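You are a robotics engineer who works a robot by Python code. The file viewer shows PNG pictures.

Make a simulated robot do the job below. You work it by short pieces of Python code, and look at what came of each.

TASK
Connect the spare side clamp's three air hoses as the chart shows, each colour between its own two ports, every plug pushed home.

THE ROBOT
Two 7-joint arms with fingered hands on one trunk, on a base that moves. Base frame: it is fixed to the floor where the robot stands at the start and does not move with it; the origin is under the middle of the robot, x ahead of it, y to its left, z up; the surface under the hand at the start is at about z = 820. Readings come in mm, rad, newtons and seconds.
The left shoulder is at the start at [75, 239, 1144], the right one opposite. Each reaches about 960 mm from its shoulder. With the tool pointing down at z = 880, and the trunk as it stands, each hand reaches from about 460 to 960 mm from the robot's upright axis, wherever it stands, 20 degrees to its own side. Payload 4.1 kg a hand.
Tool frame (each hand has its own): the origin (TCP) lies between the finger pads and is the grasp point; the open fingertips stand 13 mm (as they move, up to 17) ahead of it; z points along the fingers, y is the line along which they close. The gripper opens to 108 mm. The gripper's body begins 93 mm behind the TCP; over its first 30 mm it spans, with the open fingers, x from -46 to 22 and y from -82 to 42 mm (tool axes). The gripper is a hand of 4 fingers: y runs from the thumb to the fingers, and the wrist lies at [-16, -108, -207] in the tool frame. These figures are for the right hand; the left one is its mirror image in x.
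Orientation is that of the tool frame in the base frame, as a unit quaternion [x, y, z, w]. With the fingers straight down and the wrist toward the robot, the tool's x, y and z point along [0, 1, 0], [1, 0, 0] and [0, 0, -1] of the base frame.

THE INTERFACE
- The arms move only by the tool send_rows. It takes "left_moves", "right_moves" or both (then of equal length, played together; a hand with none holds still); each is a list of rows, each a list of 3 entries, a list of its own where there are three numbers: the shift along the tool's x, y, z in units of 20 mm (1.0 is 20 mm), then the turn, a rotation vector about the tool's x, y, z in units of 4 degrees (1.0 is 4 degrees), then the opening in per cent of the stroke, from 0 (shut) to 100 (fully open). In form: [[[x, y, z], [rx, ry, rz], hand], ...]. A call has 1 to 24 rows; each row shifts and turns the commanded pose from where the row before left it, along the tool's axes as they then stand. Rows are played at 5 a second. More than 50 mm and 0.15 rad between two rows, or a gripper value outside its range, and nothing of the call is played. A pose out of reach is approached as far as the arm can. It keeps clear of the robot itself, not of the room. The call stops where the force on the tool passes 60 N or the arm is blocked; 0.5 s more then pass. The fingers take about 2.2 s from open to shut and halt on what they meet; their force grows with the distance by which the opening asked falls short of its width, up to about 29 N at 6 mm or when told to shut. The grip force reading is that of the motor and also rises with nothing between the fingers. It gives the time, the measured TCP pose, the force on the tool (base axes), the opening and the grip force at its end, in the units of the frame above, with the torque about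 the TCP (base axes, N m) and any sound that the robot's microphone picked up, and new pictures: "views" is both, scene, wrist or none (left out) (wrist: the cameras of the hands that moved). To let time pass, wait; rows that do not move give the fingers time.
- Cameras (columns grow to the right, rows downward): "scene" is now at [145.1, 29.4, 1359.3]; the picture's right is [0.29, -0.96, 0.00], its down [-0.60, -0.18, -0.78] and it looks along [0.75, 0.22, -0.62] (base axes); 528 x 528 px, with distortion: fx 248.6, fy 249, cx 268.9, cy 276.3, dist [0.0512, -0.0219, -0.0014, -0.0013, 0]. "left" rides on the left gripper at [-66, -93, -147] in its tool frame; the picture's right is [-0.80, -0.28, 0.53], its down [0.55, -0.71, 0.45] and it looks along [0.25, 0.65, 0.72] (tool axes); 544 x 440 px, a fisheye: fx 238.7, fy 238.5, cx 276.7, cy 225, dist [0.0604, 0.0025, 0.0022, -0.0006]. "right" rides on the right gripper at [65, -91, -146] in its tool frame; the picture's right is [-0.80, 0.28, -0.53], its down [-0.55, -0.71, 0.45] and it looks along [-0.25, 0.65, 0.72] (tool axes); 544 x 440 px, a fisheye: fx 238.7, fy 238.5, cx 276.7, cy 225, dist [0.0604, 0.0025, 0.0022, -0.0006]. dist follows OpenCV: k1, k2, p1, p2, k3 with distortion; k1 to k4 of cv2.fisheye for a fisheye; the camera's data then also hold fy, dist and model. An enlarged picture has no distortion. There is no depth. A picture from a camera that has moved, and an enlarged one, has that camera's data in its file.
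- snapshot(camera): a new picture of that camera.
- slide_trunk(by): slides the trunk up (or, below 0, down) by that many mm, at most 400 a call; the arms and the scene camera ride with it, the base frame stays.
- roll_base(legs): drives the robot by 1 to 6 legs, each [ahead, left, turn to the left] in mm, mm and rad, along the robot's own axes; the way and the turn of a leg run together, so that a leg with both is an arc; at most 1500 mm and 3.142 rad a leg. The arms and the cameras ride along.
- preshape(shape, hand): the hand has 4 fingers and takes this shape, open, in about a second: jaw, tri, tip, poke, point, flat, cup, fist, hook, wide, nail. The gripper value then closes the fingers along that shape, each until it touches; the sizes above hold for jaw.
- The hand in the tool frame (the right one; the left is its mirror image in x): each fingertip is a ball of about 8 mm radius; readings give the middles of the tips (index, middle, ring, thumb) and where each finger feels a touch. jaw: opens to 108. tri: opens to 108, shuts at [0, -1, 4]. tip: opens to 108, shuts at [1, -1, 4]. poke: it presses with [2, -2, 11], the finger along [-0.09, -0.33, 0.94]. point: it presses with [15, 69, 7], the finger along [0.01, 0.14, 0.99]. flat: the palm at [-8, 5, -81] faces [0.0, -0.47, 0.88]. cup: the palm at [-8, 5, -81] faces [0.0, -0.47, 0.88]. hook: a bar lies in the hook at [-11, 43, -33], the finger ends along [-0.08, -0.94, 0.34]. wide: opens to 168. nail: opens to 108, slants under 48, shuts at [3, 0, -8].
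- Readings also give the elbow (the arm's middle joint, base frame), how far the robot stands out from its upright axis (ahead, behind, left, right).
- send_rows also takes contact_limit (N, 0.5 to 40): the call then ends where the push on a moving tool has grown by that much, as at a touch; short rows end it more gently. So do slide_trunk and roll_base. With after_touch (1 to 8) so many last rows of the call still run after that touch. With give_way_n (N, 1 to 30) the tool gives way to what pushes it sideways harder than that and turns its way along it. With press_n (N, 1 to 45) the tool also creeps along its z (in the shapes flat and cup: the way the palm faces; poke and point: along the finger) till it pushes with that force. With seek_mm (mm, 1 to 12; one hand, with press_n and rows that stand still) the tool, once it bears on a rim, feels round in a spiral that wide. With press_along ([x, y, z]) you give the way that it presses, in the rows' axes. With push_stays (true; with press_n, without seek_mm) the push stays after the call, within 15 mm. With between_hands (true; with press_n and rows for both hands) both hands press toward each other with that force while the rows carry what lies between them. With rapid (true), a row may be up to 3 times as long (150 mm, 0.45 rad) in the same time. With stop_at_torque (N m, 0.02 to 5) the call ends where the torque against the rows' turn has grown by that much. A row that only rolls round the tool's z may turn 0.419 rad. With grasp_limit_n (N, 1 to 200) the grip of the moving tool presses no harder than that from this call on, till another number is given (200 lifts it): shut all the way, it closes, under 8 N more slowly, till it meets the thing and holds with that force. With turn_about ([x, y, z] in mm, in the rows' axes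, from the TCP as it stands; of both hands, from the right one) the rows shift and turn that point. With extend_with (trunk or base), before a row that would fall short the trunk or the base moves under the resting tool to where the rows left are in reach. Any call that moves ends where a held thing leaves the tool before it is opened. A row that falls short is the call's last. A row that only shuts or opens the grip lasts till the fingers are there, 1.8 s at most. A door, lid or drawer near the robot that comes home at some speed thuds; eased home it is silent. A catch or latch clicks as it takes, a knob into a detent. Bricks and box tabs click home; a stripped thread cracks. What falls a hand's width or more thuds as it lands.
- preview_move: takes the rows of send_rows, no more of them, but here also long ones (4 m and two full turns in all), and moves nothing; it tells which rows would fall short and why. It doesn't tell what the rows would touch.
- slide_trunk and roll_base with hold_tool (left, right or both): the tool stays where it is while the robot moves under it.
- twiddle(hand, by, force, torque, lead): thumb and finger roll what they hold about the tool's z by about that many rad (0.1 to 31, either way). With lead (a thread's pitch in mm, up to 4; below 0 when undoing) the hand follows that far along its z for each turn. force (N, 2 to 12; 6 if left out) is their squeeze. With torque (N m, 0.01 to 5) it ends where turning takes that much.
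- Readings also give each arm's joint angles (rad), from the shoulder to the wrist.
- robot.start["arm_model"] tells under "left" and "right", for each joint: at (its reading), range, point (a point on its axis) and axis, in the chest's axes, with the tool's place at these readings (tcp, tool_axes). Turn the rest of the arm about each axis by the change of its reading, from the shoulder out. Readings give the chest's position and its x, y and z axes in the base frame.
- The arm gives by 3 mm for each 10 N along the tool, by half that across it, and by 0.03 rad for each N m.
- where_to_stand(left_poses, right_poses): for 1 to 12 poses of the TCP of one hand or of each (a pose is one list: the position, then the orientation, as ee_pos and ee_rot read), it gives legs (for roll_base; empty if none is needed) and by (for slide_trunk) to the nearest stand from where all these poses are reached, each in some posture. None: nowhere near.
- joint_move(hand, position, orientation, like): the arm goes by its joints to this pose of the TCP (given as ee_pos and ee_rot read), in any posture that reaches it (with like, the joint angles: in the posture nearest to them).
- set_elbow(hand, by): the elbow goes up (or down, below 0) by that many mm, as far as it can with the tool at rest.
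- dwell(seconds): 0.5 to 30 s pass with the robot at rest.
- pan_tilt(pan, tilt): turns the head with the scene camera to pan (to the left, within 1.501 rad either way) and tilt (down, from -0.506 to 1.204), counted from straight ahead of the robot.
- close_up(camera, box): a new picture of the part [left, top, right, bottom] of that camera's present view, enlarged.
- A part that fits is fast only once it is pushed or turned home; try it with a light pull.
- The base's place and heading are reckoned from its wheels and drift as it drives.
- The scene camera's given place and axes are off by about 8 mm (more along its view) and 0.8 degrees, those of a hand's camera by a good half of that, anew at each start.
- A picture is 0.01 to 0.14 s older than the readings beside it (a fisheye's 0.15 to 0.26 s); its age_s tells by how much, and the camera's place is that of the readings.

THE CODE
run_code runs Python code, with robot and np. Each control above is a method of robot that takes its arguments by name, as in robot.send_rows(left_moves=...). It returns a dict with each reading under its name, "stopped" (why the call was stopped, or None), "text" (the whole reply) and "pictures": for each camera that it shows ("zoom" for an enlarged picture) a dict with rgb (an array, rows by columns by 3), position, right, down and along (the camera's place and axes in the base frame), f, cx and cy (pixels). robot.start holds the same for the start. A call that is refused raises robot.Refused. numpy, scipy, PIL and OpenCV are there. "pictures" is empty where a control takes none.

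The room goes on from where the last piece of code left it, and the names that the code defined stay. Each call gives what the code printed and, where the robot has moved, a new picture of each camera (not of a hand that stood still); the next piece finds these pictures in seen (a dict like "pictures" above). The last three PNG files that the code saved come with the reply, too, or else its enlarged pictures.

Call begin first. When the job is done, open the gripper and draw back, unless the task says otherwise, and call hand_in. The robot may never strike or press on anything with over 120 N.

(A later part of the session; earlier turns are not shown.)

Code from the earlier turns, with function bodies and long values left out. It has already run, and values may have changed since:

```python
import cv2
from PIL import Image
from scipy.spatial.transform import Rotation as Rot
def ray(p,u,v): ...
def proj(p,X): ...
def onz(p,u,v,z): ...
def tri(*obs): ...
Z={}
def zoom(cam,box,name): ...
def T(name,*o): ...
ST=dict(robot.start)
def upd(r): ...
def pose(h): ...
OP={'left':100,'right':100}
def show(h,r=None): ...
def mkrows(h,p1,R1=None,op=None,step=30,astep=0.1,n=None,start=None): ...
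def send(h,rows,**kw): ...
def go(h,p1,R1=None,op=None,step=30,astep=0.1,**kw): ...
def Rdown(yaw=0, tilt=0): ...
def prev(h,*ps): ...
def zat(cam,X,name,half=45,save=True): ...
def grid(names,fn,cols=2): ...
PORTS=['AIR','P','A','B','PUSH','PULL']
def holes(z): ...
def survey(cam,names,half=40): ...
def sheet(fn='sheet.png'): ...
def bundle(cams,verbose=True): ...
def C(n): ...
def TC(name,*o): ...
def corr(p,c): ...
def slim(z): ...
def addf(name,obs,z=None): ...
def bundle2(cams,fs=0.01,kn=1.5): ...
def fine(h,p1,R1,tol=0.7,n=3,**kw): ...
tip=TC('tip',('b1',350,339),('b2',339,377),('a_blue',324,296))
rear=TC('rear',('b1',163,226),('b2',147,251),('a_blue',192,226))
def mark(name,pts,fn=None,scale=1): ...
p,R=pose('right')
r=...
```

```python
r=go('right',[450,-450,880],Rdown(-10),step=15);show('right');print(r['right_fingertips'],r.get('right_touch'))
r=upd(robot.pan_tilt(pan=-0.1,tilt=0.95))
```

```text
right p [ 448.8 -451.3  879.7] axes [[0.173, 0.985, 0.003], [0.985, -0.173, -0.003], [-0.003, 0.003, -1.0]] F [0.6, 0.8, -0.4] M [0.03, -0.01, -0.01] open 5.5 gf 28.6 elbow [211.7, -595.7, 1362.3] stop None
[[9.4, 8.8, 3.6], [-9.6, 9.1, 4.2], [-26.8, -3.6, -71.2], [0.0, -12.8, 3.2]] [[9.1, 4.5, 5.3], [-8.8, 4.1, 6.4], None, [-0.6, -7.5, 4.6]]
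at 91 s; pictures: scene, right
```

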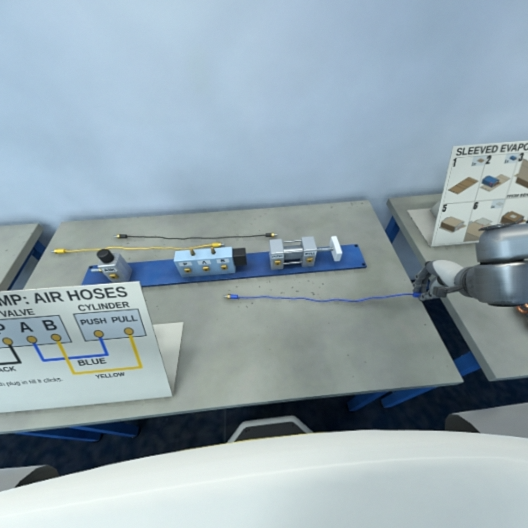

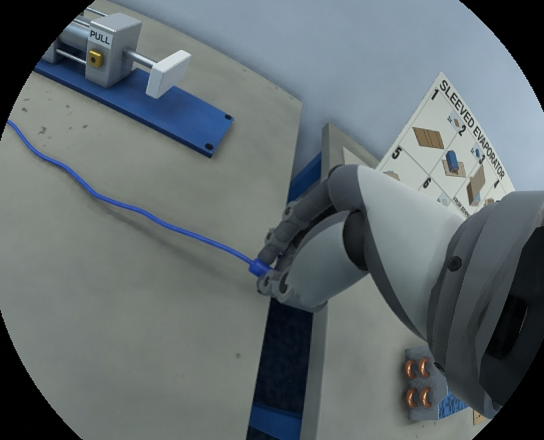

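```python
r=go('right',[470,-360,885],Rdown(45),step=15,astep=0.07)
r=go('right',[520,-230,885],Rdown(90),step=15,astep=0.07)
r=go('right',[540,-76,880],Rdown(90),step=15);show('right');print(r['right_fingertips'],r.get('right_touch'))
r=upd(robot.pan_tilt(pan=-0.1,tilt=0.85))
zat('scene',[570,-76,875],'g1',half=44);zat('left',[570,-76,875],'g2',half=40)
```

```text
STOPPED stopped in row 6 (right hand): the held thing left the tool; the commanded pose is now the measured one
right p [539.7 -75.  879.7] axes [[-1.0, 0.0, 0.0], [0.0, 1.0, 0.0], [0.0, 0.0, -1.0]] F [-0.3, -0.6, 0.1] M [-0.01, -0.02, 0.0] open 0.0 gf 29.0 elbow [460.5, -280.0, 1401.3] stop None
[[12.8, 7.3, 5.3], [-11.0, -9.8, -4.3], [-27.1, -5.1, -68.4], [4.7, 11.5, -4.1]] None
at 103 s; pictures: scene, right, 226_zoom.png, 228_zoom.png
```

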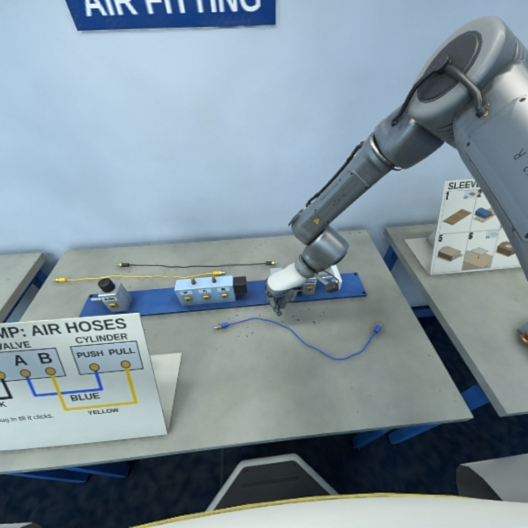

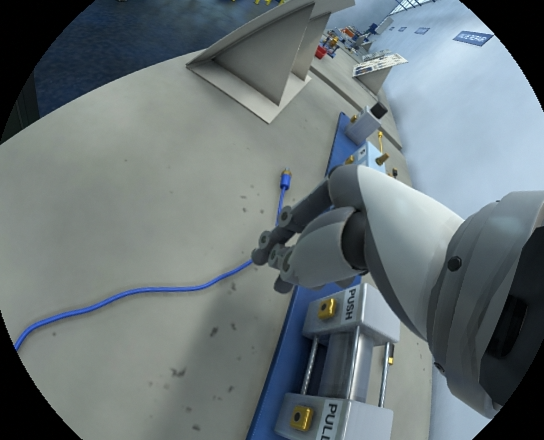

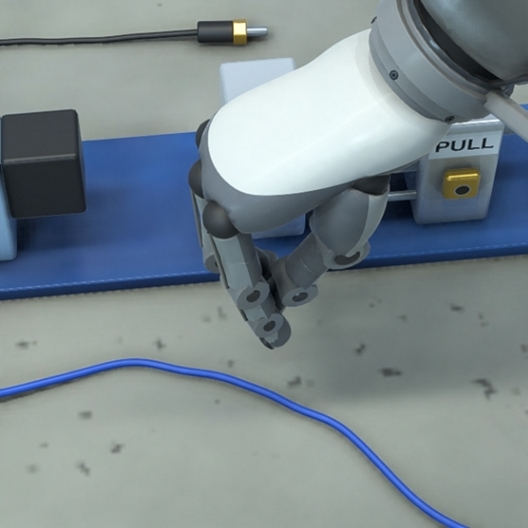

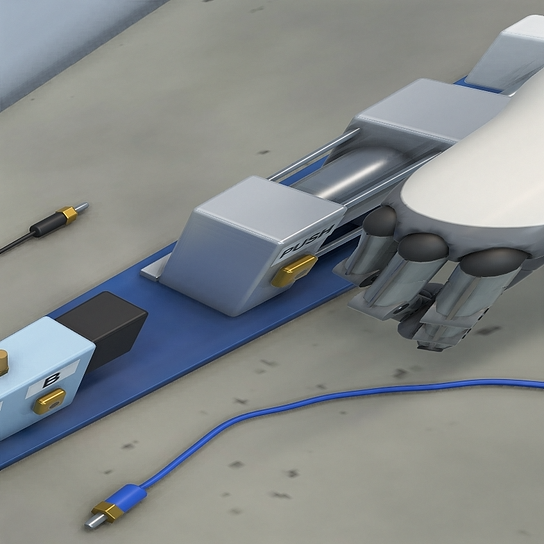

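```python
send('right',[[[0,0,0],[0,0,0],30]])
upd(robot.preshape(shape='nail',hand='right'));send('right',[[[0,0,0],[0,0,0],25]])
sc=robot.snapshot(camera='scene')['pictures']['scene']
a=onz(sc,378,329,827);b=onz(sc,222,326,827);print(a,b)
r=go('right',[a[0]-20,a[1]-20,900],Rdown(55));upd(robot.dwell(seconds=0.5));show('right');print(ST['right_fingertips'])
zat('right',a,'p1',half=45)
```

```text
[ 479.09 -367.77  827.  ] [534.39  95.01 827.  ]
right p [ 457.5 -389.1  899.5] axes [[-0.823, 0.569, -0.001], [0.569, 0.823, 0.003], [0.003, 0.001, -1.0]] F [0.1, -1.0, 0.2] M [0.04, 0.01, 0.02] open 27.0 gf 0.1 elbow [295.6, -537.3, 1418.6] stop None
[[0.5, 20.9, -6.8], [-8.7, -3.9, -50.6], [-26.7, -8.2, -59.7], [0.5, -21.8, -9.2]]
at 113 s; pictures: scene, right, 237_zoom.png
```

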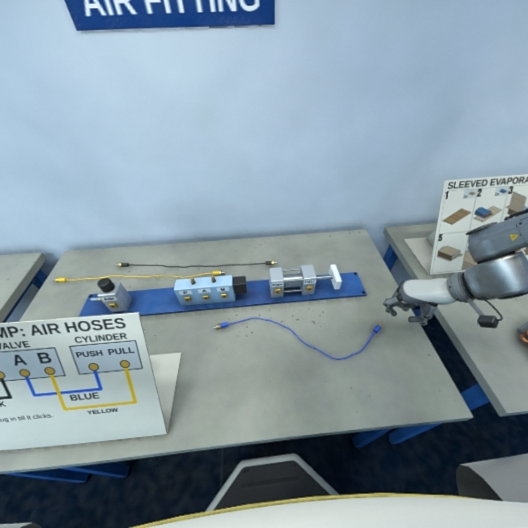

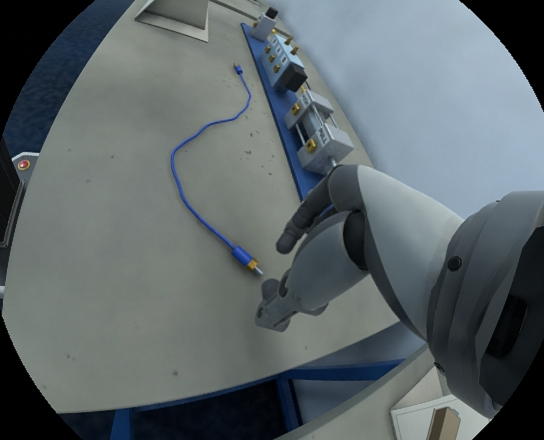

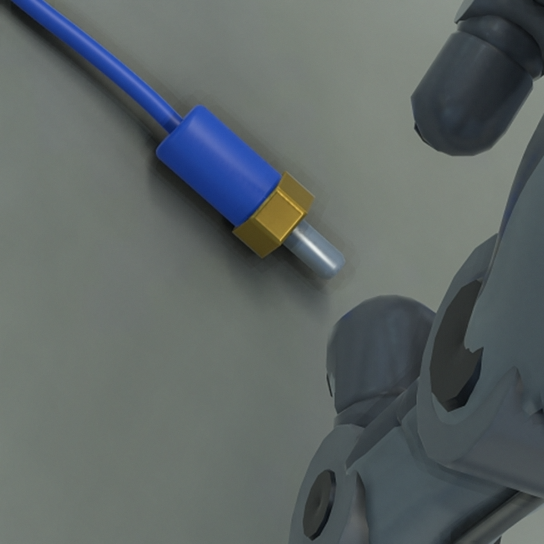

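```python
def plug_from(name,ruv,tuv,z=827.5):
    q=C(name);a=onz(q,*ruv,z);b=onz(q,*tuv,z);d=b-a;L=np.linalg.norm(d);d/=L
    print('rear',a,'tip',b,'len',round(L,1),'heading',round(np.degrees(np.arctan2(d[1],d[0])),1))
    return (a+b)/2-d*21.2,d
def draw_plug(im,q,rear,d,col=(255,0,0)):
    u=np.cross(d,[0,0,1.]);u/=np.linalg.norm(u);w=np.cross(d,u)
    for s0,s1,rad in((0,22,7),(22,29.5,8.3),(29.5,42.5,3.3)):
        pts=np.array([proj(q,rear+d*s+rad*(np.cos(t)*u+np.sin(t)*w)) for s in(s0,s1) for t in np.linspace(0,6.283,24)],np.float32)
        cv2.polylines(im,[cv2.convexHull(pts).round().astype(np.int32)],True,col,1)
    return im
def overlay(name,rear,d,fn=None):
    Image.fromarray(draw_plug(Z[name]['rgb'].copy(),C(name),rear,d)).save(fn or name+'_o.png')
rear,d=plug_from('p1',(177,128),(337,269));overlay('p1',rear,d)
def grasp_R(h,d,tilt=20):
    hd=np.degrees(np.arctan2(d[1],d[0]))
    return Rdown(hd+90,-tilt) if h=='right' else Rdown(hd-90,tilt)
Rg=grasp_R('right',d);print(Rg.as_matrix().T)
PIN={'right':np.array([2,0,-8.]),'left':np.array([-2,0,-8.])}
G=rear+d*12
r=go('right',G+[0,0,25]-Rg.apply(PIN['right']),Rg,op=24);fine('right',G+[0,0,22]-Rg.apply(PIN['right']),Rg,n=1);upd(robot.dwell(seconds=0.5));show('right');print(ST['right_fingertips'])
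zat('right',G,'p2',half=50);overlay('p2',rear,d)
```

```text
rear [ 462.21 -340.28  827.5 ] tip [ 492.04 -370.82  827.5 ] len 42.7 heading -45.7
[[-0.66  0.67 -0.34]
 [ 0.72  0.7   0.  ]
 [ 0.24 -0.24 -0.94]]
right p [ 473.1 -352.5  842.8] axes [[-0.651, 0.675, -0.347], [0.718, 0.696, 0.008], [0.247, -0.244, -0.938]] F [-0.1, 0.4, 0.5] M [0.02, -0.01, 0.01] open 26.2 gf 0.0 elbow [222.7, -594.9, 1275.4] stop None
[[0.5, 20.9, -6.8], [-8.7, -3.9, -50.6], [-26.7, -8.2, -59.7], [0.5, -21.8, -9.2]]
at 115 s; pictures: scene, right, p1_o.png, p2_o.png
```

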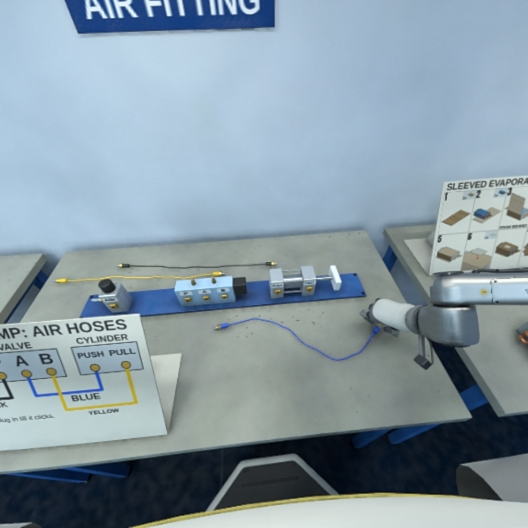

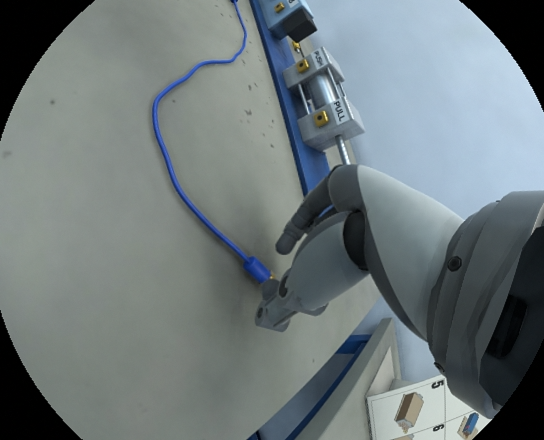

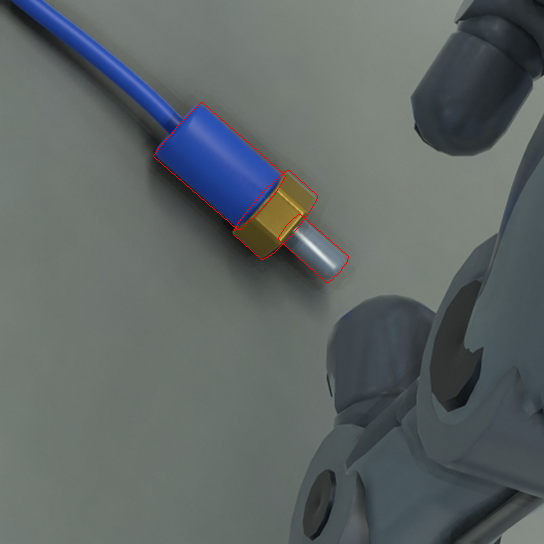

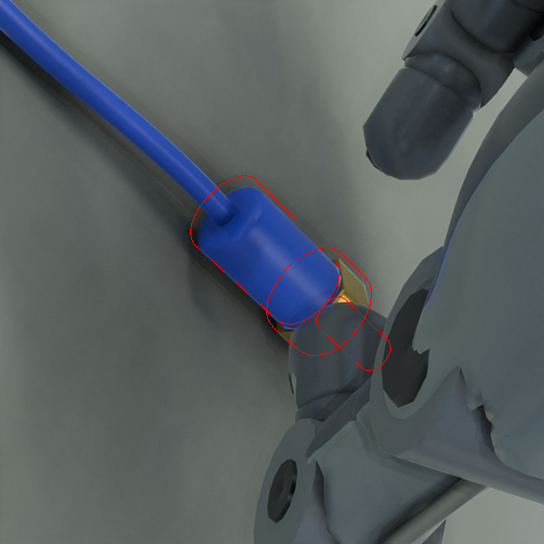

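```python
def ft(h):print('  tips',ST[h+'_fingertips'][0],ST[h+'_fingertips'][3],'touch',LAST.get(h+'_touch'),'meanF',LAST.get(h+'_mean force'),'open',ST[h+'_opening'],'gf',ST[h+'_grasp_force'])
LAST={}
_upd=upd
def upd(r):
    global LAST
    LAST=r
    for k,v in r.items():
        if k not in('pictures','text'): ST[k]=v
    for l in r['text'].split('\n'):
        if 'sound' in l or 'heard' in l or 'click' in l or 'thud' in l: print('>>',l)
    return r
def still(h,n,op=None,**kw):
    return send(h,[[[0,0,0],[0,0,0],OP[h] if op is None else op]]*n,**kw)
h='right'
r=go(h,G+d*1+[0,0,4.5]-Rg.apply(PIN[h]),Rg,step=5);show(h)
dn=Rg.inv().apply([0,0,-1.]).tolist()
r=still(h,8,press_n=3,press_along=dn);show(h);ft(h)
r=still(h,6,op=0,press_n=3,press_along=dn,grasp_limit_n=5);show(h);ft(h)
zat(h,G,'p2',half=50)
p,R=pose(h)
r=go(h,p+[0,0,16],R,step=8);show(h);ft(h)
zat(h,G,'p3',half=50)
```

```text
right p [ 472.7 -351.8  824.8] axes [[-0.654, 0.675, -0.34], [0.718, 0.696, 0.001], [0.237, -0.244, -0.94]] F [0.3, -0.3, -0.8] M [0.0, 0.02, -0.02] open 26.2 gf 0.1 elbow [225.1, -594.9, 1259.9] stop None
right p [ 474.9 -352.2  822.4] axes [[-0.655, 0.674, -0.343], [0.716, 0.698, 0.004], [0.242, -0.243, -0.939]] F [-0.5, -0.3, 4.0] M [0.05, -0.03, -0.02] open 26.2 gf 0.1 elbow [224.2, -590.3, 1258.8] stop None
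  tips [2.1, 19.4, -8.2] [0.5, -21.8, -9.2] touch [[4.9, 18.0, 1.2], None, None, None] meanF [0.46, -0.36, 2.15] open 26.2 gf 0.1
right p [ 474.3 -351.6  823. ] axes [[-0.655, 0.674, -0.342], [0.717, 0.697, 0.001], [0.239, -0.244, -0.94]] F [0.5, -1.3, 4.3] M [0.03, -0.03, 0.01] open 8.8 gf 5.0 elbow [225.6, -594.8, 1257.7] stop None
  tips [3.5, 11.5, -7.4] [1.3, -13.4, -8.6] touch [[3.7, 8.1, -3.9], None, None, [1.9, -5.6, -5.5]] meanF [0.45, -0.21, 2.94] open 8.8 gf 5.0
right p [ 473.  -350.5  836.9] axes [[-0.656, 0.674, -0.34], [0.717, 0.697, 0.0], [0.237, -0.244, -0.94]] F [0.0, 1.1, 0.1] M [0.01, 0.01, 0.0] open 10.2 gf 3.3 elbow [221.7, -593.4, 1268.6] stop None
  tips [2.4, 13.2, -7.4] [1.3, -13.4, -8.6] touch [[2.7, 7.1, -7.7], None, None, [2.3, -6.6, -6.5]] meanF None open 10.2 gf 3.3
at 121 s; pictures: scene, right, 249_zoom.png, 252_zoom.png
```

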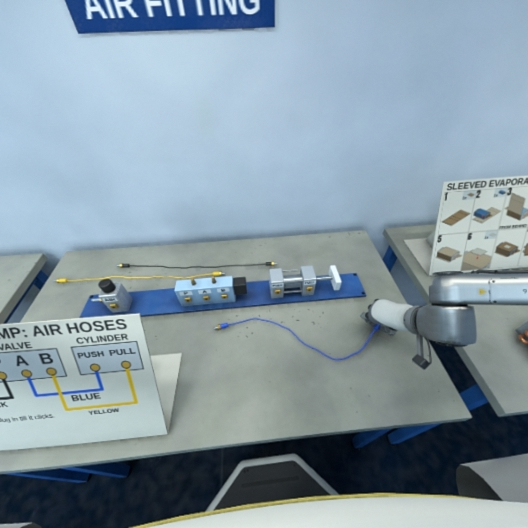

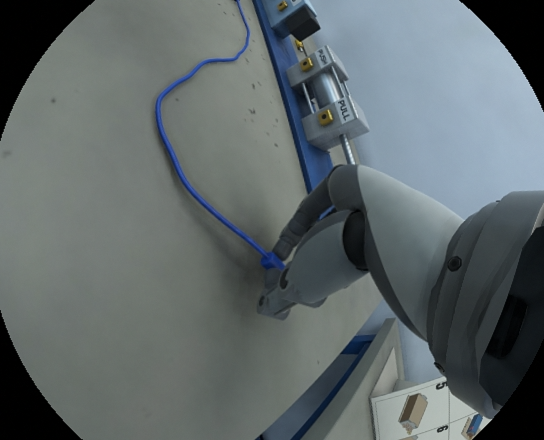

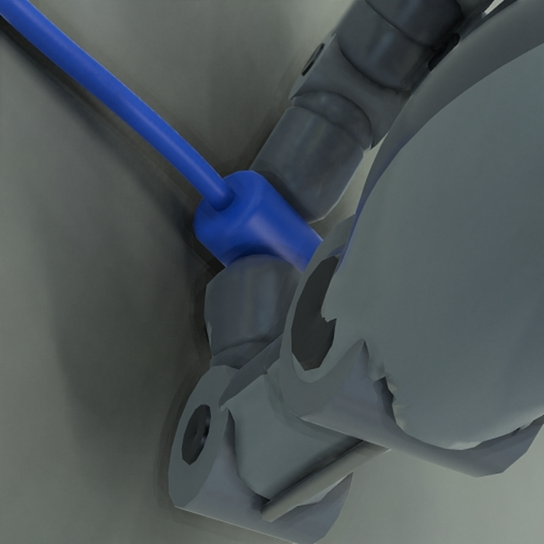

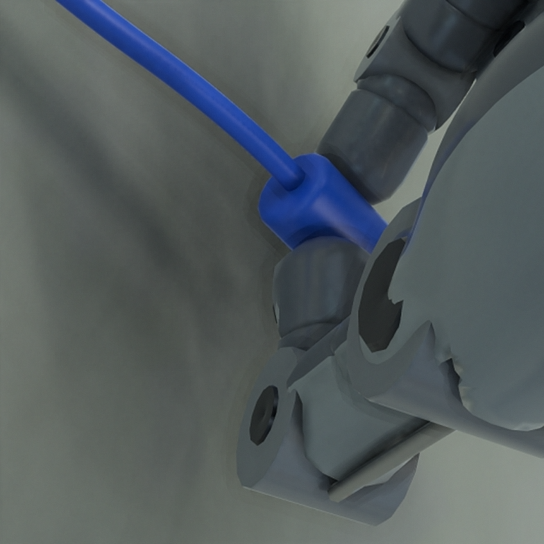

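```python
zoom('right',[225,215,315,305],'c0')
for g in (10,18):
    r=still(h,6,grasp_limit_n=g);ft(h)
zoom('right',[225,215,315,305],'c1')
r=upd(robot.dwell(seconds=10));ft(h)
zoom('right',[225,215,315,305],'c2')
```

```text
tips [3.8, 11.7, -8.0] [1.3, -13.4, -8.6] touch [[2.5, 6.7, -7.3], None, None, [2.1, -6.1, -6.9]] meanF [0.02, 0.0, -0.08] open 10.2 gf 4.4
  tips [3.8, 11.7, -8.0] [1.6, -12.0, -8.8] touch [[3.2, 6.8, -7.3], None, None, [2.0, -5.9, -6.9]] meanF [-0.13, -0.21, -0.12] open 8.7 gf 7.7
  tips [3.8, 11.7, -8.0] [1.6, -12.0, -8.8] touch [[3.1, 7.6, -7.5], None, None, [2.1, -5.5, -7.0]] meanF [0.07, -0.08, -0.19] open 8.7 gf 7.9
at 134 s; pictures: scene, 254_zoom.png, 257_zoom.png, 259_zoom.png
```

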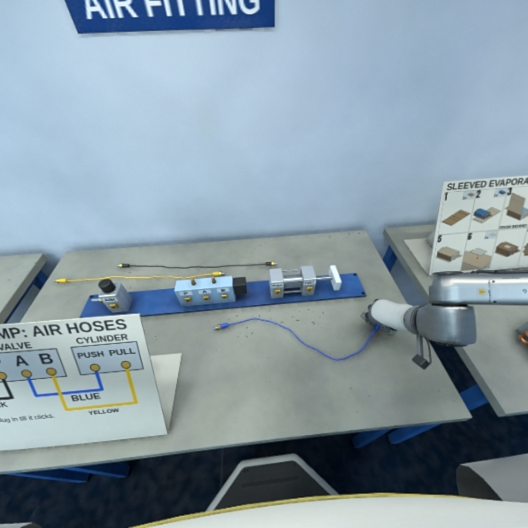

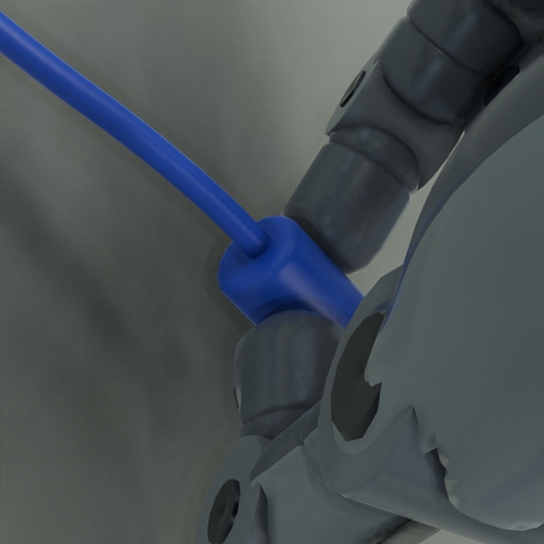

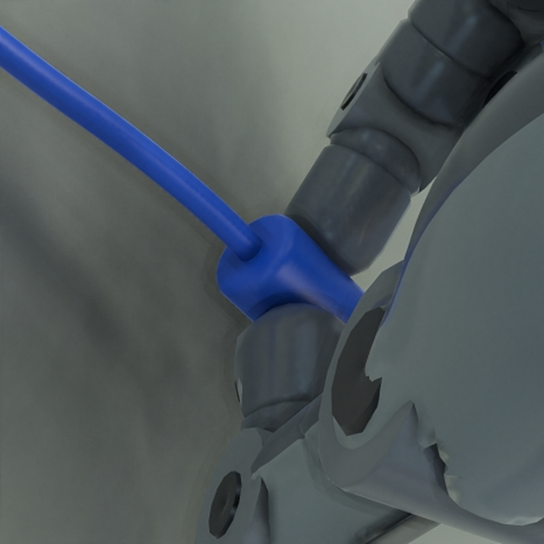

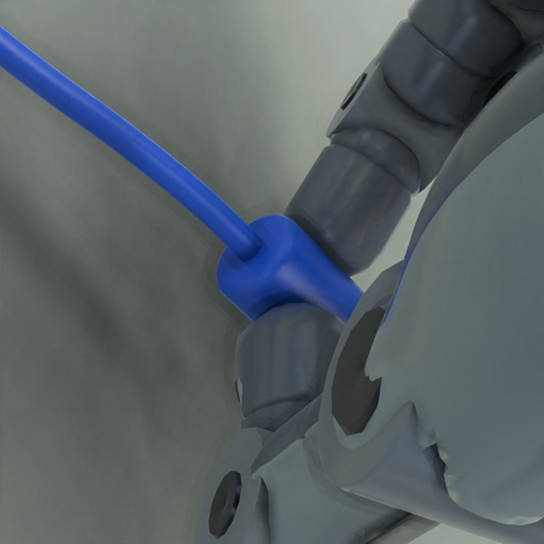

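```python
r=still(h,8,grasp_limit_n=200);ft(h)
zoom('right',[225,215,315,305],'c1')
r=upd(robot.dwell(seconds=10));ft(h)
zoom('right',[225,215,315,305],'c2')
print(r['text'])
```

```text
tips [3.8, 11.3, -8.9] [1.6, -12.0, -8.8] touch [[2.6, 6.9, -6.1], None, None, [1.3, -6.4, -5.1]] meanF [-0.03, 0.0, -0.24] open 6.8 gf 12.3
  tips [3.8, 11.3, -8.9] [1.6, -12.0, -8.8] touch [[2.3, 5.9, -5.8], None, None, [1.7, -5.9, -6.1]] meanF [-0.03, 0.03, -0.19] open 7.7 gf 13.0
clock: 145.7
left_ee_pos: [489.1, 464.9, 1300.8]
left_ee_rot: [0.708, 0.707, -0.001, 0.0]
left_ft_force: [-0.7, -0.1, 0.1]
left_mean force: [-0.05, -0.04, 0.06]
left_moment: [-0.01, 0.02, 0.0]
left_opening: 107.5
left_grasp_force: 0.1
left_shape: jaw
left_fingertips: [[-8.8, 60.8, 4.1], [10.3, 60.7, 4.0], [27.7, 61.3, 0.4], [7.3, -60.9, 2.4]]
left_joint angles: [0.237, 1.574, 0.403, 2.208, 1.536, -1.578, 0.7]
left_elbow: [126.9, 617.5, 1320.7]
right_ee_pos: [473.2, -350.5, 836.7]
right_ee_rot: [0.383, 0.907, -0.067, 0.159]
right_ft_force: [-0.1, -0.7, -0.2]
right_mean force: [-0.03, 0.03, -0.19]
right_moment: [-0.03, -0.01, -0.01]
right_opening: 7.7
right_grasp_force: 13.0
right_shape: nail
right_fingertips: [[3.8, 11.3, -8.9], [-9.2, -1.8, -63.7], [-26.5, -4.9, -70.5], [1.6, -12.0, -8.8]]
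right_touch: [[2.3, 5.9, -5.8], -, -, [1.7, -5.9, -6.1]]
right_joint angles: [0.757, 1.422, -1.401, 2.075, -2.81, 0.524, -2.457]
right_elbow: [221.7, -593.5, 1266.2]
trunk travel left (down, up): [-802.0, 138.0]
robot x, y, heading: [-0.8, 1.7, -0.002]
stands out: [571.0, 289.0, 692.0, 673.0]
chest position: [3.0, 0.3, 1294.8]
chest axes: [[1.0, 0.0, -0.0026], [0.0, 1.0, -0.0002], [0.0026, 0.0002, 1.0]]
head pan, tilt: [-0.099, 0.848]
at 146 s; pictures: scene, 262_zoom.png, 264_zoom.png
```

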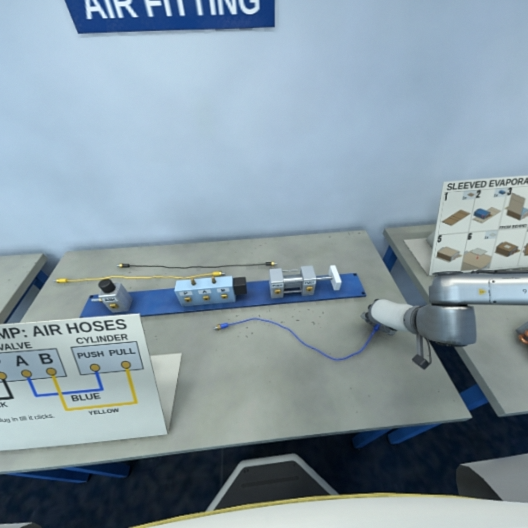

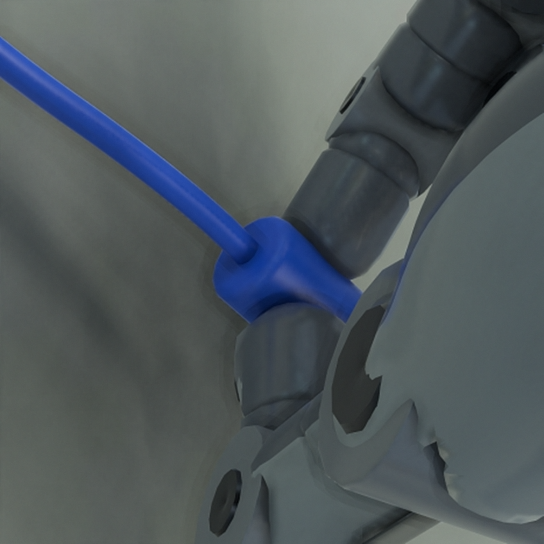

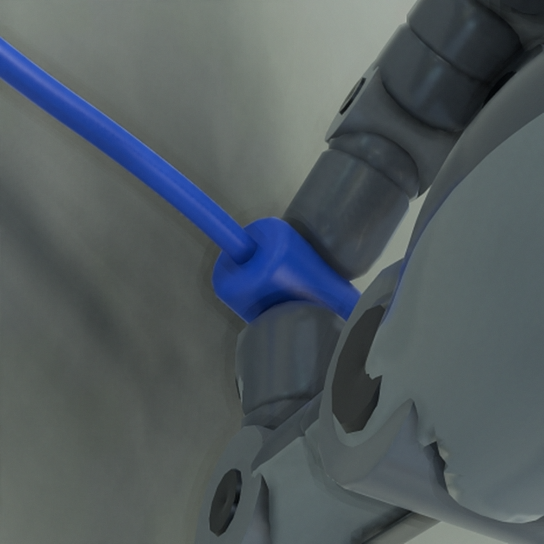

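```python
r=still('right',2,grasp_limit_n=16);ft('right')
upd(robot.preshape(shape='nail',hand='left'));OP['left']=25
prev('left',([560,150,1000],Rdown(-90)),([560,120,900],Rdown(-90)),([560,40,900],Rdown(-30)),([680,100,1020],Rdown(-90)))
survey('left',PORTS)
r=go('left',[570,230,1100],Rdown(-60));show('left');upd(robot.dwell(seconds=0.5));survey('left',PORTS)
r=go('left',[560,150,1000],Rdown(-90));show('left');upd(robot.dwell(seconds=0.5));survey('left',PORTS)
r=go('left',[550,110,900],Rdown(-90));show('left');upd(robot.dwell(seconds=0.5));survey('left',PORTS)
sheet();ft('right')
```

```text
tips [3.8, 11.3, -8.9] [1.6, -12.0, -8.8] touch [[3.1, 7.8, -6.6], None, None, [1.7, -6.1, -7.7]] meanF [0.13, 0.2, -0.2] open 7.6 gf 7.5
every row is in reach
left fingertips at the last pose, as now bent (base frame): [[680.0, 39.0, 1017.0], [688.0, 104.0, 1069.0], [706.0, 108.0, 1080.0], [686.0, 161.0, 1019.0]]
AIR [257.4 257.4   8.2  20.1] 2.0; P [228.7 273.4   7.   18.7] 3.7; 
left p [ 569.6  231.3 1099.1] axes [[0.866, 0.5, 0.002], [0.5, -0.866, -0.006], [-0.002, 0.006, -1.0]] F [0.0, 0.9, 0.2] M [0.02, -0.03, -0.03] open 27.3 gf 0.1 elbow [287.9, 541.0, 1182.3] stop None
P [233.8 252.6  12.4  32.8] 4.8; A [241.9 268.   12.1  31.2] 4.4; B [251.9 270.1  11.4  29.5] 3.2; 
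left p [ 560.4  149.6 1001.3] axes [[1.0, -0.002, 0.004], [-0.002, -1.0, -0.006], [0.004, 0.006, -1.0]] F [-0.3, -0.4, 0.5] M [0.03, 0.0, -0.01] open 27.3 gf 0.1 elbow [324.4, 483.3, 1132.4] stop None
P [239.6 228.7  15.7  44.2] 4.2; A [254.8 248.7  15.8  43.3] 2.6; B [264.8 250.2  14.9  39.6] 3.0; 
STOPPED stopped in row 4 (left hand): the arm was blocked (forearm on something outside); the commanded pose is now the measured one
left p [558.  118.4 924.2] axes [[1.0, 0.002, 0.016], [0.002, -1.0, 0.0], [0.016, 0.0, -1.0]] F [0.8, -0.9, -0.7] M [-0.01, 0.02, 0.01] open 27.3 gf 0.0 elbow [323.5, 472.5, 1111.5] stop stopped in row 4 (left hand): the arm was blocked (forearm on something outside); the commanded pose is now the measured one
P [242.7 219.6  24.4  59.4] 4.6; PULL [298.3 297.3   8.6  29.3] 1.5; 
  tips [3.8, 11.3, -8.9] [1.6, -12.0, -8.8] touch [[3.0, 6.2, -5.7], None, None, [0.5, -5.9, -5.0]] meanF [0.13, -0.2, -0.09] open 8.1 gf 7.8
at 158 s; hardest press of base, trunk or arm so far: 57 N; pictures: scene, left, sheet.png
```

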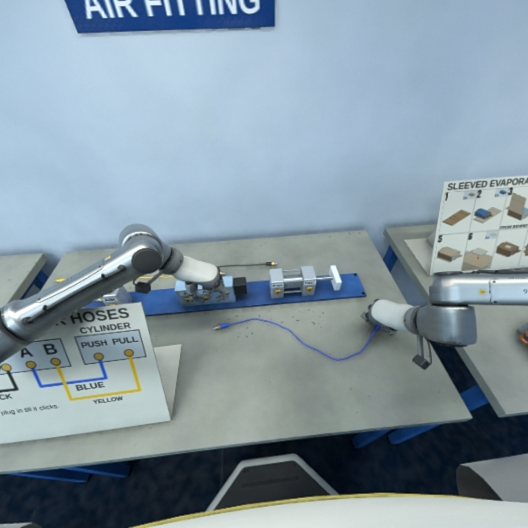

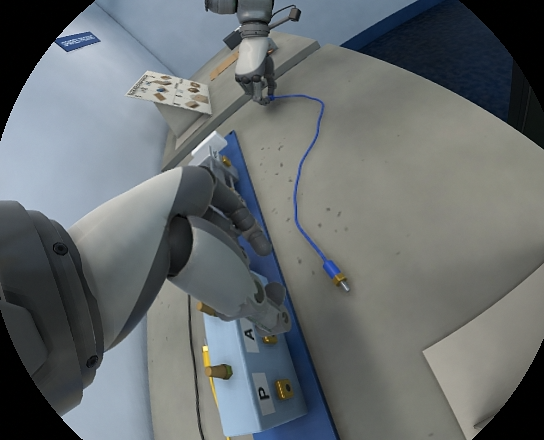

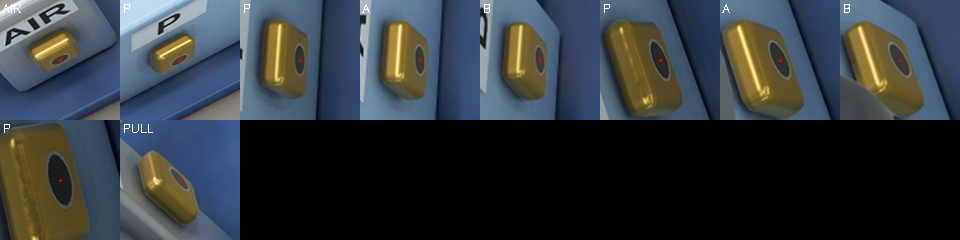

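```python
r=go('left',[560,135,965],Rdown(-90),step=5);show('left')
r=go('left',[560,150,1080],Rdown(-90),step=15);show('left')
r=upd(robot.set_elbow(hand='left',by=300));show('left');print(r['text'][-300:],r['left_joint angles'])
r=upd(robot.pan_tilt(pan=0.29,tilt=0.667));Z['sc2']=r['pictures']['scene']
a=Z['sc_hi']['rgb'];b=Z['sc2']['rgb']
Image.fromarray(np.hstack([a[260:500,20:280],b[260:500,20:280]])).resize((1300,600)).save('cmp.png')
```

```text
left p [559.9 134.6 963.1] axes [[1.0, 0.002, 0.0], [0.002, -1.0, 0.0], [0.0, 0.0, -1.0]] F [-0.3, 0.3, 0.1] M [0.01, -0.01, 0.03] open 27.3 gf 0.0 elbow [328.2, 485.1, 1134.9] stop None
left p [ 559.7  148.9 1081.1] axes [[1.0, 0.002, 0.0], [0.002, -1.0, 0.0], [0.0, 0.0, -1.0]] F [-0.4, 0.2, 0.5] M [0.0, -0.02, 0.01] open 27.3 gf 0.1 elbow [345.8, 502.0, 1198.8] stop None
left p [ 560.   148.9 1080.9] axes [[1.0, 0.002, 0.0], [0.002, -1.0, 0.0], [0.0, 0.0, -1.0]] F [-1.1, -0.1, -0.5] M [-0.02, -0.01, 0.02] open 27.3 gf 0.0 elbow [366.2, 434.8, 1497.0] stop None
0]
robot x, y, heading: [-1.0, 2.0, -0.0]
stands out: [624.0, 289.0, 515.0, 674.0]
chest position: [3.9, -0.5, 1295.3]
chest axes: [[1.0, 0.0013, -0.0036], [-0.0013, 1.0, 0.0009], [0.0036, -0.0009, 1.0]]
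head pan, tilt: [-0.099, 0.848]
hardest press of base, trunk or arm so far: 57 N
stops so far: 1 [1.984, 1.066, -2.105, 1.963, 2.618, -0.517, -1.086]
at 166 s; hardest press of base, trunk or arm so far: 57 N; pictures: scene, left, cmp.png
```

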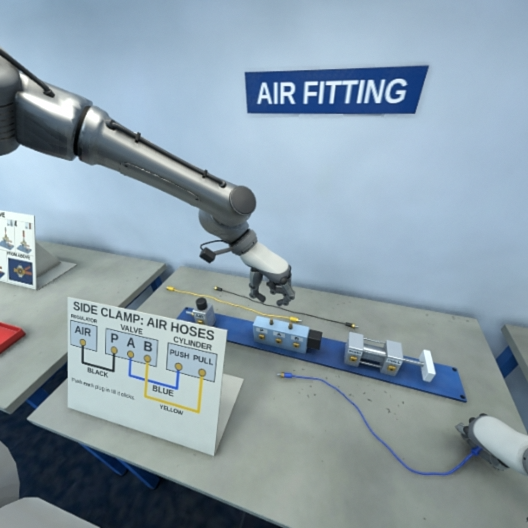

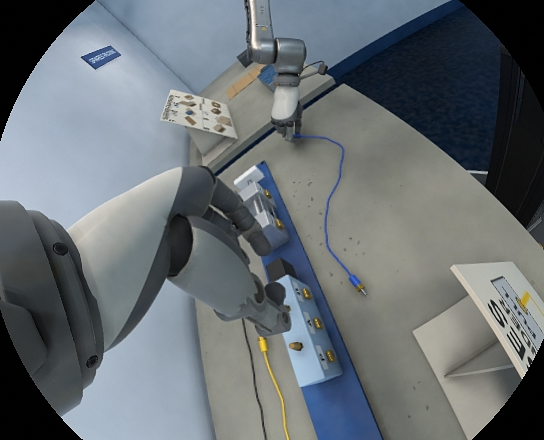

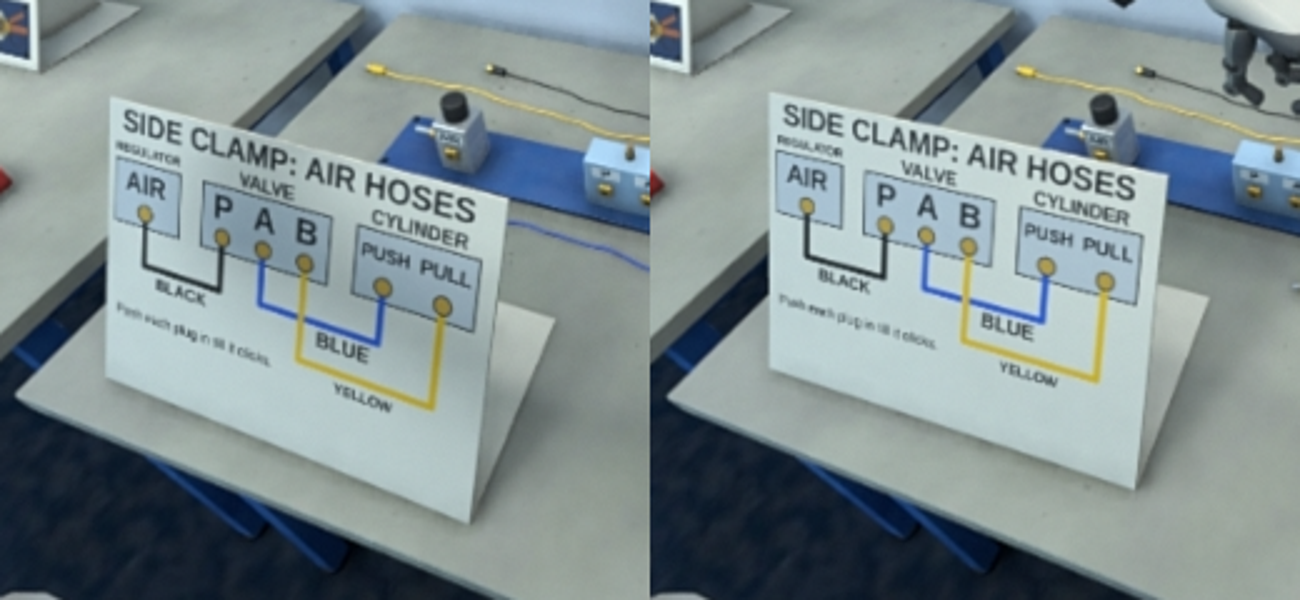

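```python
for n,a,b in (('BR',(208,470),(214.5,456)),('BL',(63,411),(68,407.5)),('foot',(242,388),(243.5,379))):
    A=onz(Z['sc_hi'],*a,822);B=onz(Z['sc2'],*b,822);print(n,A,B,B-A)
for n,a,b in (('TR',(223,340),(227.5,329.5)),('TL',(64,298),(68,297))):
    A=onz(Z['sc_hi'],*a,1085);B=onz(Z['sc2'],*b,1085);print(n,A,B,B-A)
AM=robot.start['arm_model']
def fk(h,q=None):
    m=AM[h];q=np.array(ST[h+'_joint angles'] if q is None else q);dq=q-np.array(m['at'])
    R=Rot.identity();t=np.zeros(3);pts=[]
    for i in range(7):
        p=np.array(m['point'][i]);pts.append(R.apply(p)+t)
        Ri=Rot.from_rotvec(np.array(m['axis'][i])/np.linalg.norm(m['axis'][i])*dq[i])
        t=R.apply(p-Ri.apply(p))+t;R=R*Ri
    pts.append(R.apply(m['tcp'])+t)
    A=np.array(ST['chest axes']).T
    return np.array(pts)@A.T+ST['chest position']
print(fk('left'),pose('left')[0])
CH=dict(BR=np.array([305,205,820.]),BL=np.array([298,636,820.]),TR=np.array([460,210,1087.]),TL=np.array([450,641,1087.]))
def chart_pts():
    s,t=np.meshgrid(np.linspace(0,1,44),np.linspace(0,1,32));s=s.reshape(-1,1);t=t.reshape(-1,1)
    return (CH['BR']*(1-s)+CH['BL']*s)*(1-t)+(CH['TR']*(1-s)+CH['TL']*s)*t
def segd(P,a,b):
    d=b-a;t=np.clip((P-a)@d/(d@d+1e-9),0,1);return np.linalg.norm(P-a-t[:,None]*d,axis=1).min()
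def clear(h):
    P=chart_pts();j=fk(h);p,R=pose(h);sx=1 if h=='right' else -1
    cam=p+R.apply([65*sx,-91,-146]);palm=p+R.apply([-12*sx,0,-105]);fl=p+R.apply([-16*sx,-70,-155])
    return dict(upper=segd(P,j[1],j[3])-70,fore=min(segd(P,j[3],j[4])-60,segd(P,j[4],j[5])-50),wrist=segd(P,j[5],j[6])-65,cam=segd(P,cam,fl)-35,hand=min(segd(P,palm,j[6])-50,segd(P,p,palm)-50))
def cl(h):
    c=clear(h);k=min(c,key=c.get);return k,round(c[k])
print(clear('left'),clear('right'))
```

```text
BR [274.8  208.05 822.  ] [303.13 205.42 822.  ] [28.33 -2.63  0.  ]
BL [283.48 626.3  822.  ] [294.83 624.93 822.  ] [11.35 -1.37  0.  ]
foot [467.92 204.22 822.  ] [496.12 209.42 822.  ] [28.2  5.2  0. ]
TR [ 427.61  212.21 1085.  ] [ 458.59  214.22 1085.  ] [30.98  2.01  0.  ]
TL [ 434.69  629.7  1085.  ] [ 443.7   629.38 1085.  ] [ 9.01 -0.31  0.  ]
[[  69.91  163.38 1295.99]
 [  89.71  227.93 1325.25]
 [ 165.47  293.99 1380.71]
 [ 365.94  431.83 1497.57]
 [ 440.94  367.81 1448.26]
 [ 570.77  255.67 1289.59]
 [ 571.15  222.69 1245.57]
 [ 556.02  147.99 1082.27]] [ 559.7  148.8 1080.7]
{'upper': np.float64(326.4471330949962), 'fore': np.float64(181.40797160918507), 'wrist': np.float64(128.7961730065041), 'cam': np.float64(109.07082582226954), 'hand': np.float64(67.1546840719568)} {'upper': np.float64(553.0932776106259), 'fore': np.float64(550.624858484126), 'wrist': np.float64(519.2802547107876), 'cam': np.float64(510.0963609978762), 'hand': np.float64(497.16072724524247)}
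at 166 s; hardest press of base, trunk or arm so far: 57 N; pictures: none, as the robot has not moved
```

```python
def gop(h,G,R,**kw): return go(h,np.array(G,float)-R.apply(PIN[h]),R,**kw)
def pin(h):
    p,R=pose(h);return p+R.apply(PIN[h])
h='right';Ri=grasp_R(h,np.array([1,0,0.]))
for G_,R_ in (([500,-300,855],Rdown(70,-20)),([530,-220,860],Ri),([540,-140,865],Ri),([555,-76,871.5],Ri)):
    r=gop(h,G_,R_,step=15,astep=0.06);ft(h)
    if r['stopped']:break
show(h);print(clear('right'))
r=upd(robot.pan_tilt(pan=-0.1,tilt=0.85))
zat('left',[590,-76,872],'i1',half=40);zoom('right',[225,215,315,305],'c2')
```

```text
tips [3.8, 11.3, -8.9] [1.6, -12.0, -8.8] touch [[2.3, 6.0, -5.2], None, None, [-0.5, -6.6, -4.2]] meanF None open 7.9 gf 7.0
  tips [3.8, 11.3, -8.9] [1.6, -12.0, -8.8] touch [[0.6, 6.5, -3.8], None, None, [-0.2, -6.3, -3.5]] meanF None open 7.9 gf 7.2
  tips [3.8, 11.3, -8.9] [1.6, -12.0, -8.8] touch [[0.7, 7.4, -4.5], None, None, [-0.6, -5.6, -3.0]] meanF None open 7.8 gf 6.8
  tips [3.8, 11.3, -8.9] [1.6, -12.0, -8.8] touch [[1.3, 6.8, -4.9], None, None, [0.3, -5.8, -4.1]] meanF None open 7.6 gf 6.8
right p [558.8 -76.9 863.6] axes [[-0.942, -0.008, -0.335], [-0.008, 1.0, -0.003], [0.335, -0.001, -0.942]] F [-0.3, 0.7, 0.2] M [-0.03, -0.01, -0.01] open 7.6 gf 6.8 elbow [448.6, -372.8, 1340.7] stop None
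{'upper': np.float64(526.037949846472), 'fore': np.float64(348.2897862105784), 'wrist': np.float64(305.571338543021), 'cam': np.float64(332.3484086730399), 'hand': np.float64(261.8840333706088)}
at 174 s; hardest press of base, trunk or arm so far: 57 N; pictures: scene, right, 310_zoom.png, 311_zoom.png
```

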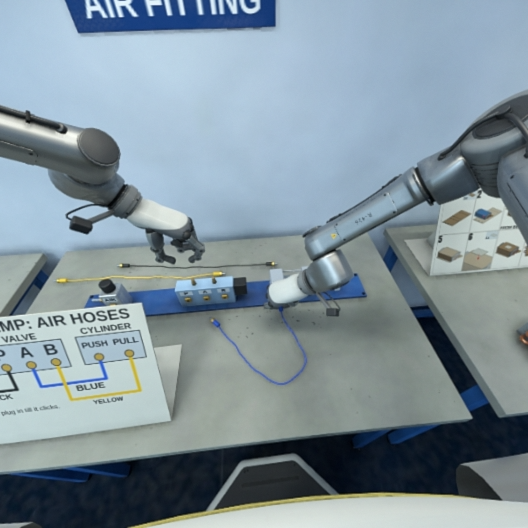

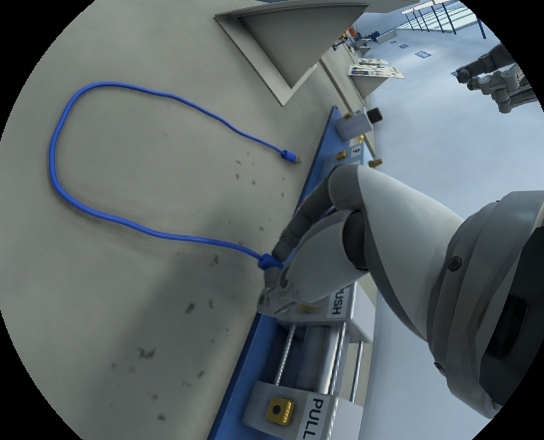

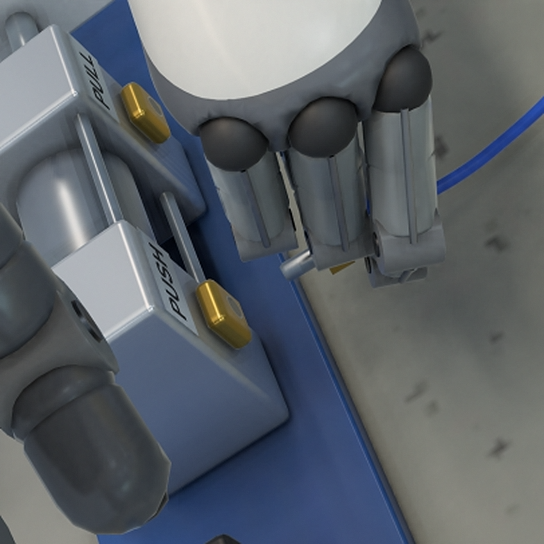

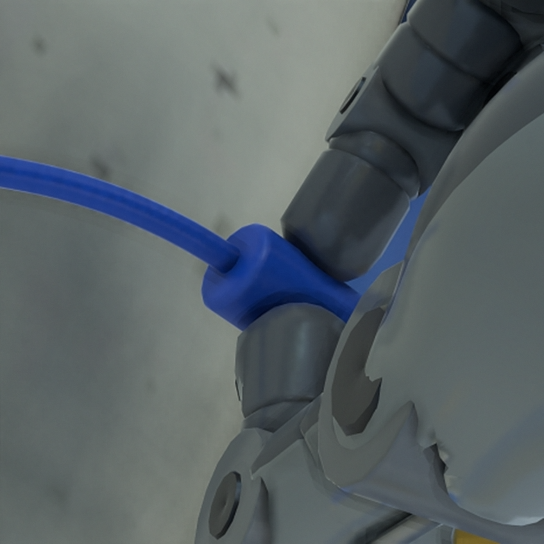

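```python
h='right'
r=gop(h,[540,-76,838],Ri,step=12);ft(h)
r=gop(h,[540,-76,826],Ri,step=4,contact_limit=2);show(h);ft(h)
r=still(h,1,op=25);r=gop(h,[535,-76,900],Ri,step=20);show(h)
def sgo(h,p1,R1=None,chunk=50,minc=25,step=25,**kw):
    p0,R0=pose(h);R1=R0 if R1 is None else R1;p1=np.array(p1,float);rv=(R0.inv()*R1).as_rotvec()
    s=0.;L=max(np.linalg.norm(p1-p0),np.linalg.norm(rv)*250,1e-6);r=None
    while s<1:
        k,c=cl(h)
        if c<minc+35 and k in('fore','upper'):
            upd(robot.set_elbow(hand=h,by=150));k,c=cl(h)
        if c<minc and s>0 and c<c0-1: print('CLEARANCE STOP',k,c);return dict(stopped='clearance')
        c0=c
        s=min(1,s+max(15,(c-minc)*0.7)/L)
        r=go(h,p0+(p1-p0)*s,R0*Rot.from_rotvec(rv*s),step=step,**kw)
        if r['stopped']:return r
    return r
r=sgo('left',[620,330,1200],Rdown(-60));show('left');print(cl('left'))
prev('right',([530,-76,950],Rdown(0)),([530,-76,950],Rdown(-90)),([540,-76,833],Rdown(-90)),([590,-76,876],Rdown(-90)),([590,-177,876],Rdown(-90)))
```

```text
tips [3.8, 11.3, -8.9] [1.6, -12.0, -8.8] touch [[0.8, 6.8, -4.0], None, None, [-0.8, -5.8, -2.5]] meanF None open 8.2 gf 8.1
STOPPED stopped in row 4 (right hand): the force on the tool changed by as much as was asked; the commanded pose now lies on the row's line, as far along as the tool got
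right p [545.3 -73.9 825.9] axes [[-0.939, -0.001, -0.343], [0.001, 1.0, -0.004], [0.343, -0.004, -0.939]] F [-0.1, 0.4, -0.1] M [0.0, 0.01, 0.0] open 7.8 gf 8.9 elbow [444.7, -385.9, 1292.5] stop stopped in row 4 (right hand): the force on the tool changed by as much as was asked; the commanded pose now lies on the row's line, as far along as the tool got
  tips [3.8, 11.3, -8.9] [1.6, -12.0, -8.8] touch [[1.3, 6.7, -3.2], None, None, [0.4, -6.4, -3.9]] meanF None open 7.8 gf 8.9
right p [538.1 -77.5 892.1] axes [[-0.938, 0.001, -0.347], [-0.001, 1.0, 0.006], [0.347, 0.006, -0.938]] F [-0.3, 0.5, 0.5] M [-0.01, -0.02, 0.04] open 27.1 gf 0.0 elbow [438.6, -394.2, 1351.9] stop None
left p [ 619.5  330.  1199.1] axes [[0.866, 0.5, -0.003], [0.5, -0.866, -0.005], [-0.005, 0.003, -1.0]] F [0.0, -0.3, -0.1] M [0.0, 0.03, -0.01] open 27.3 gf 0.0 elbow [258.7, 533.3, 1494.1] stop None
('hand', 147)
every row is in reach
right fingertips at the last pose, as now bent (base frame): [[592.0, -198.0, 884.0], [581.0, -173.0, 927.0], [563.0, -169.0, 936.0], [590.0, -155.0, 885.0]]
at 186 s; hardest press of base, trunk or arm so far: 57 N; pictures: scene, right, left
```

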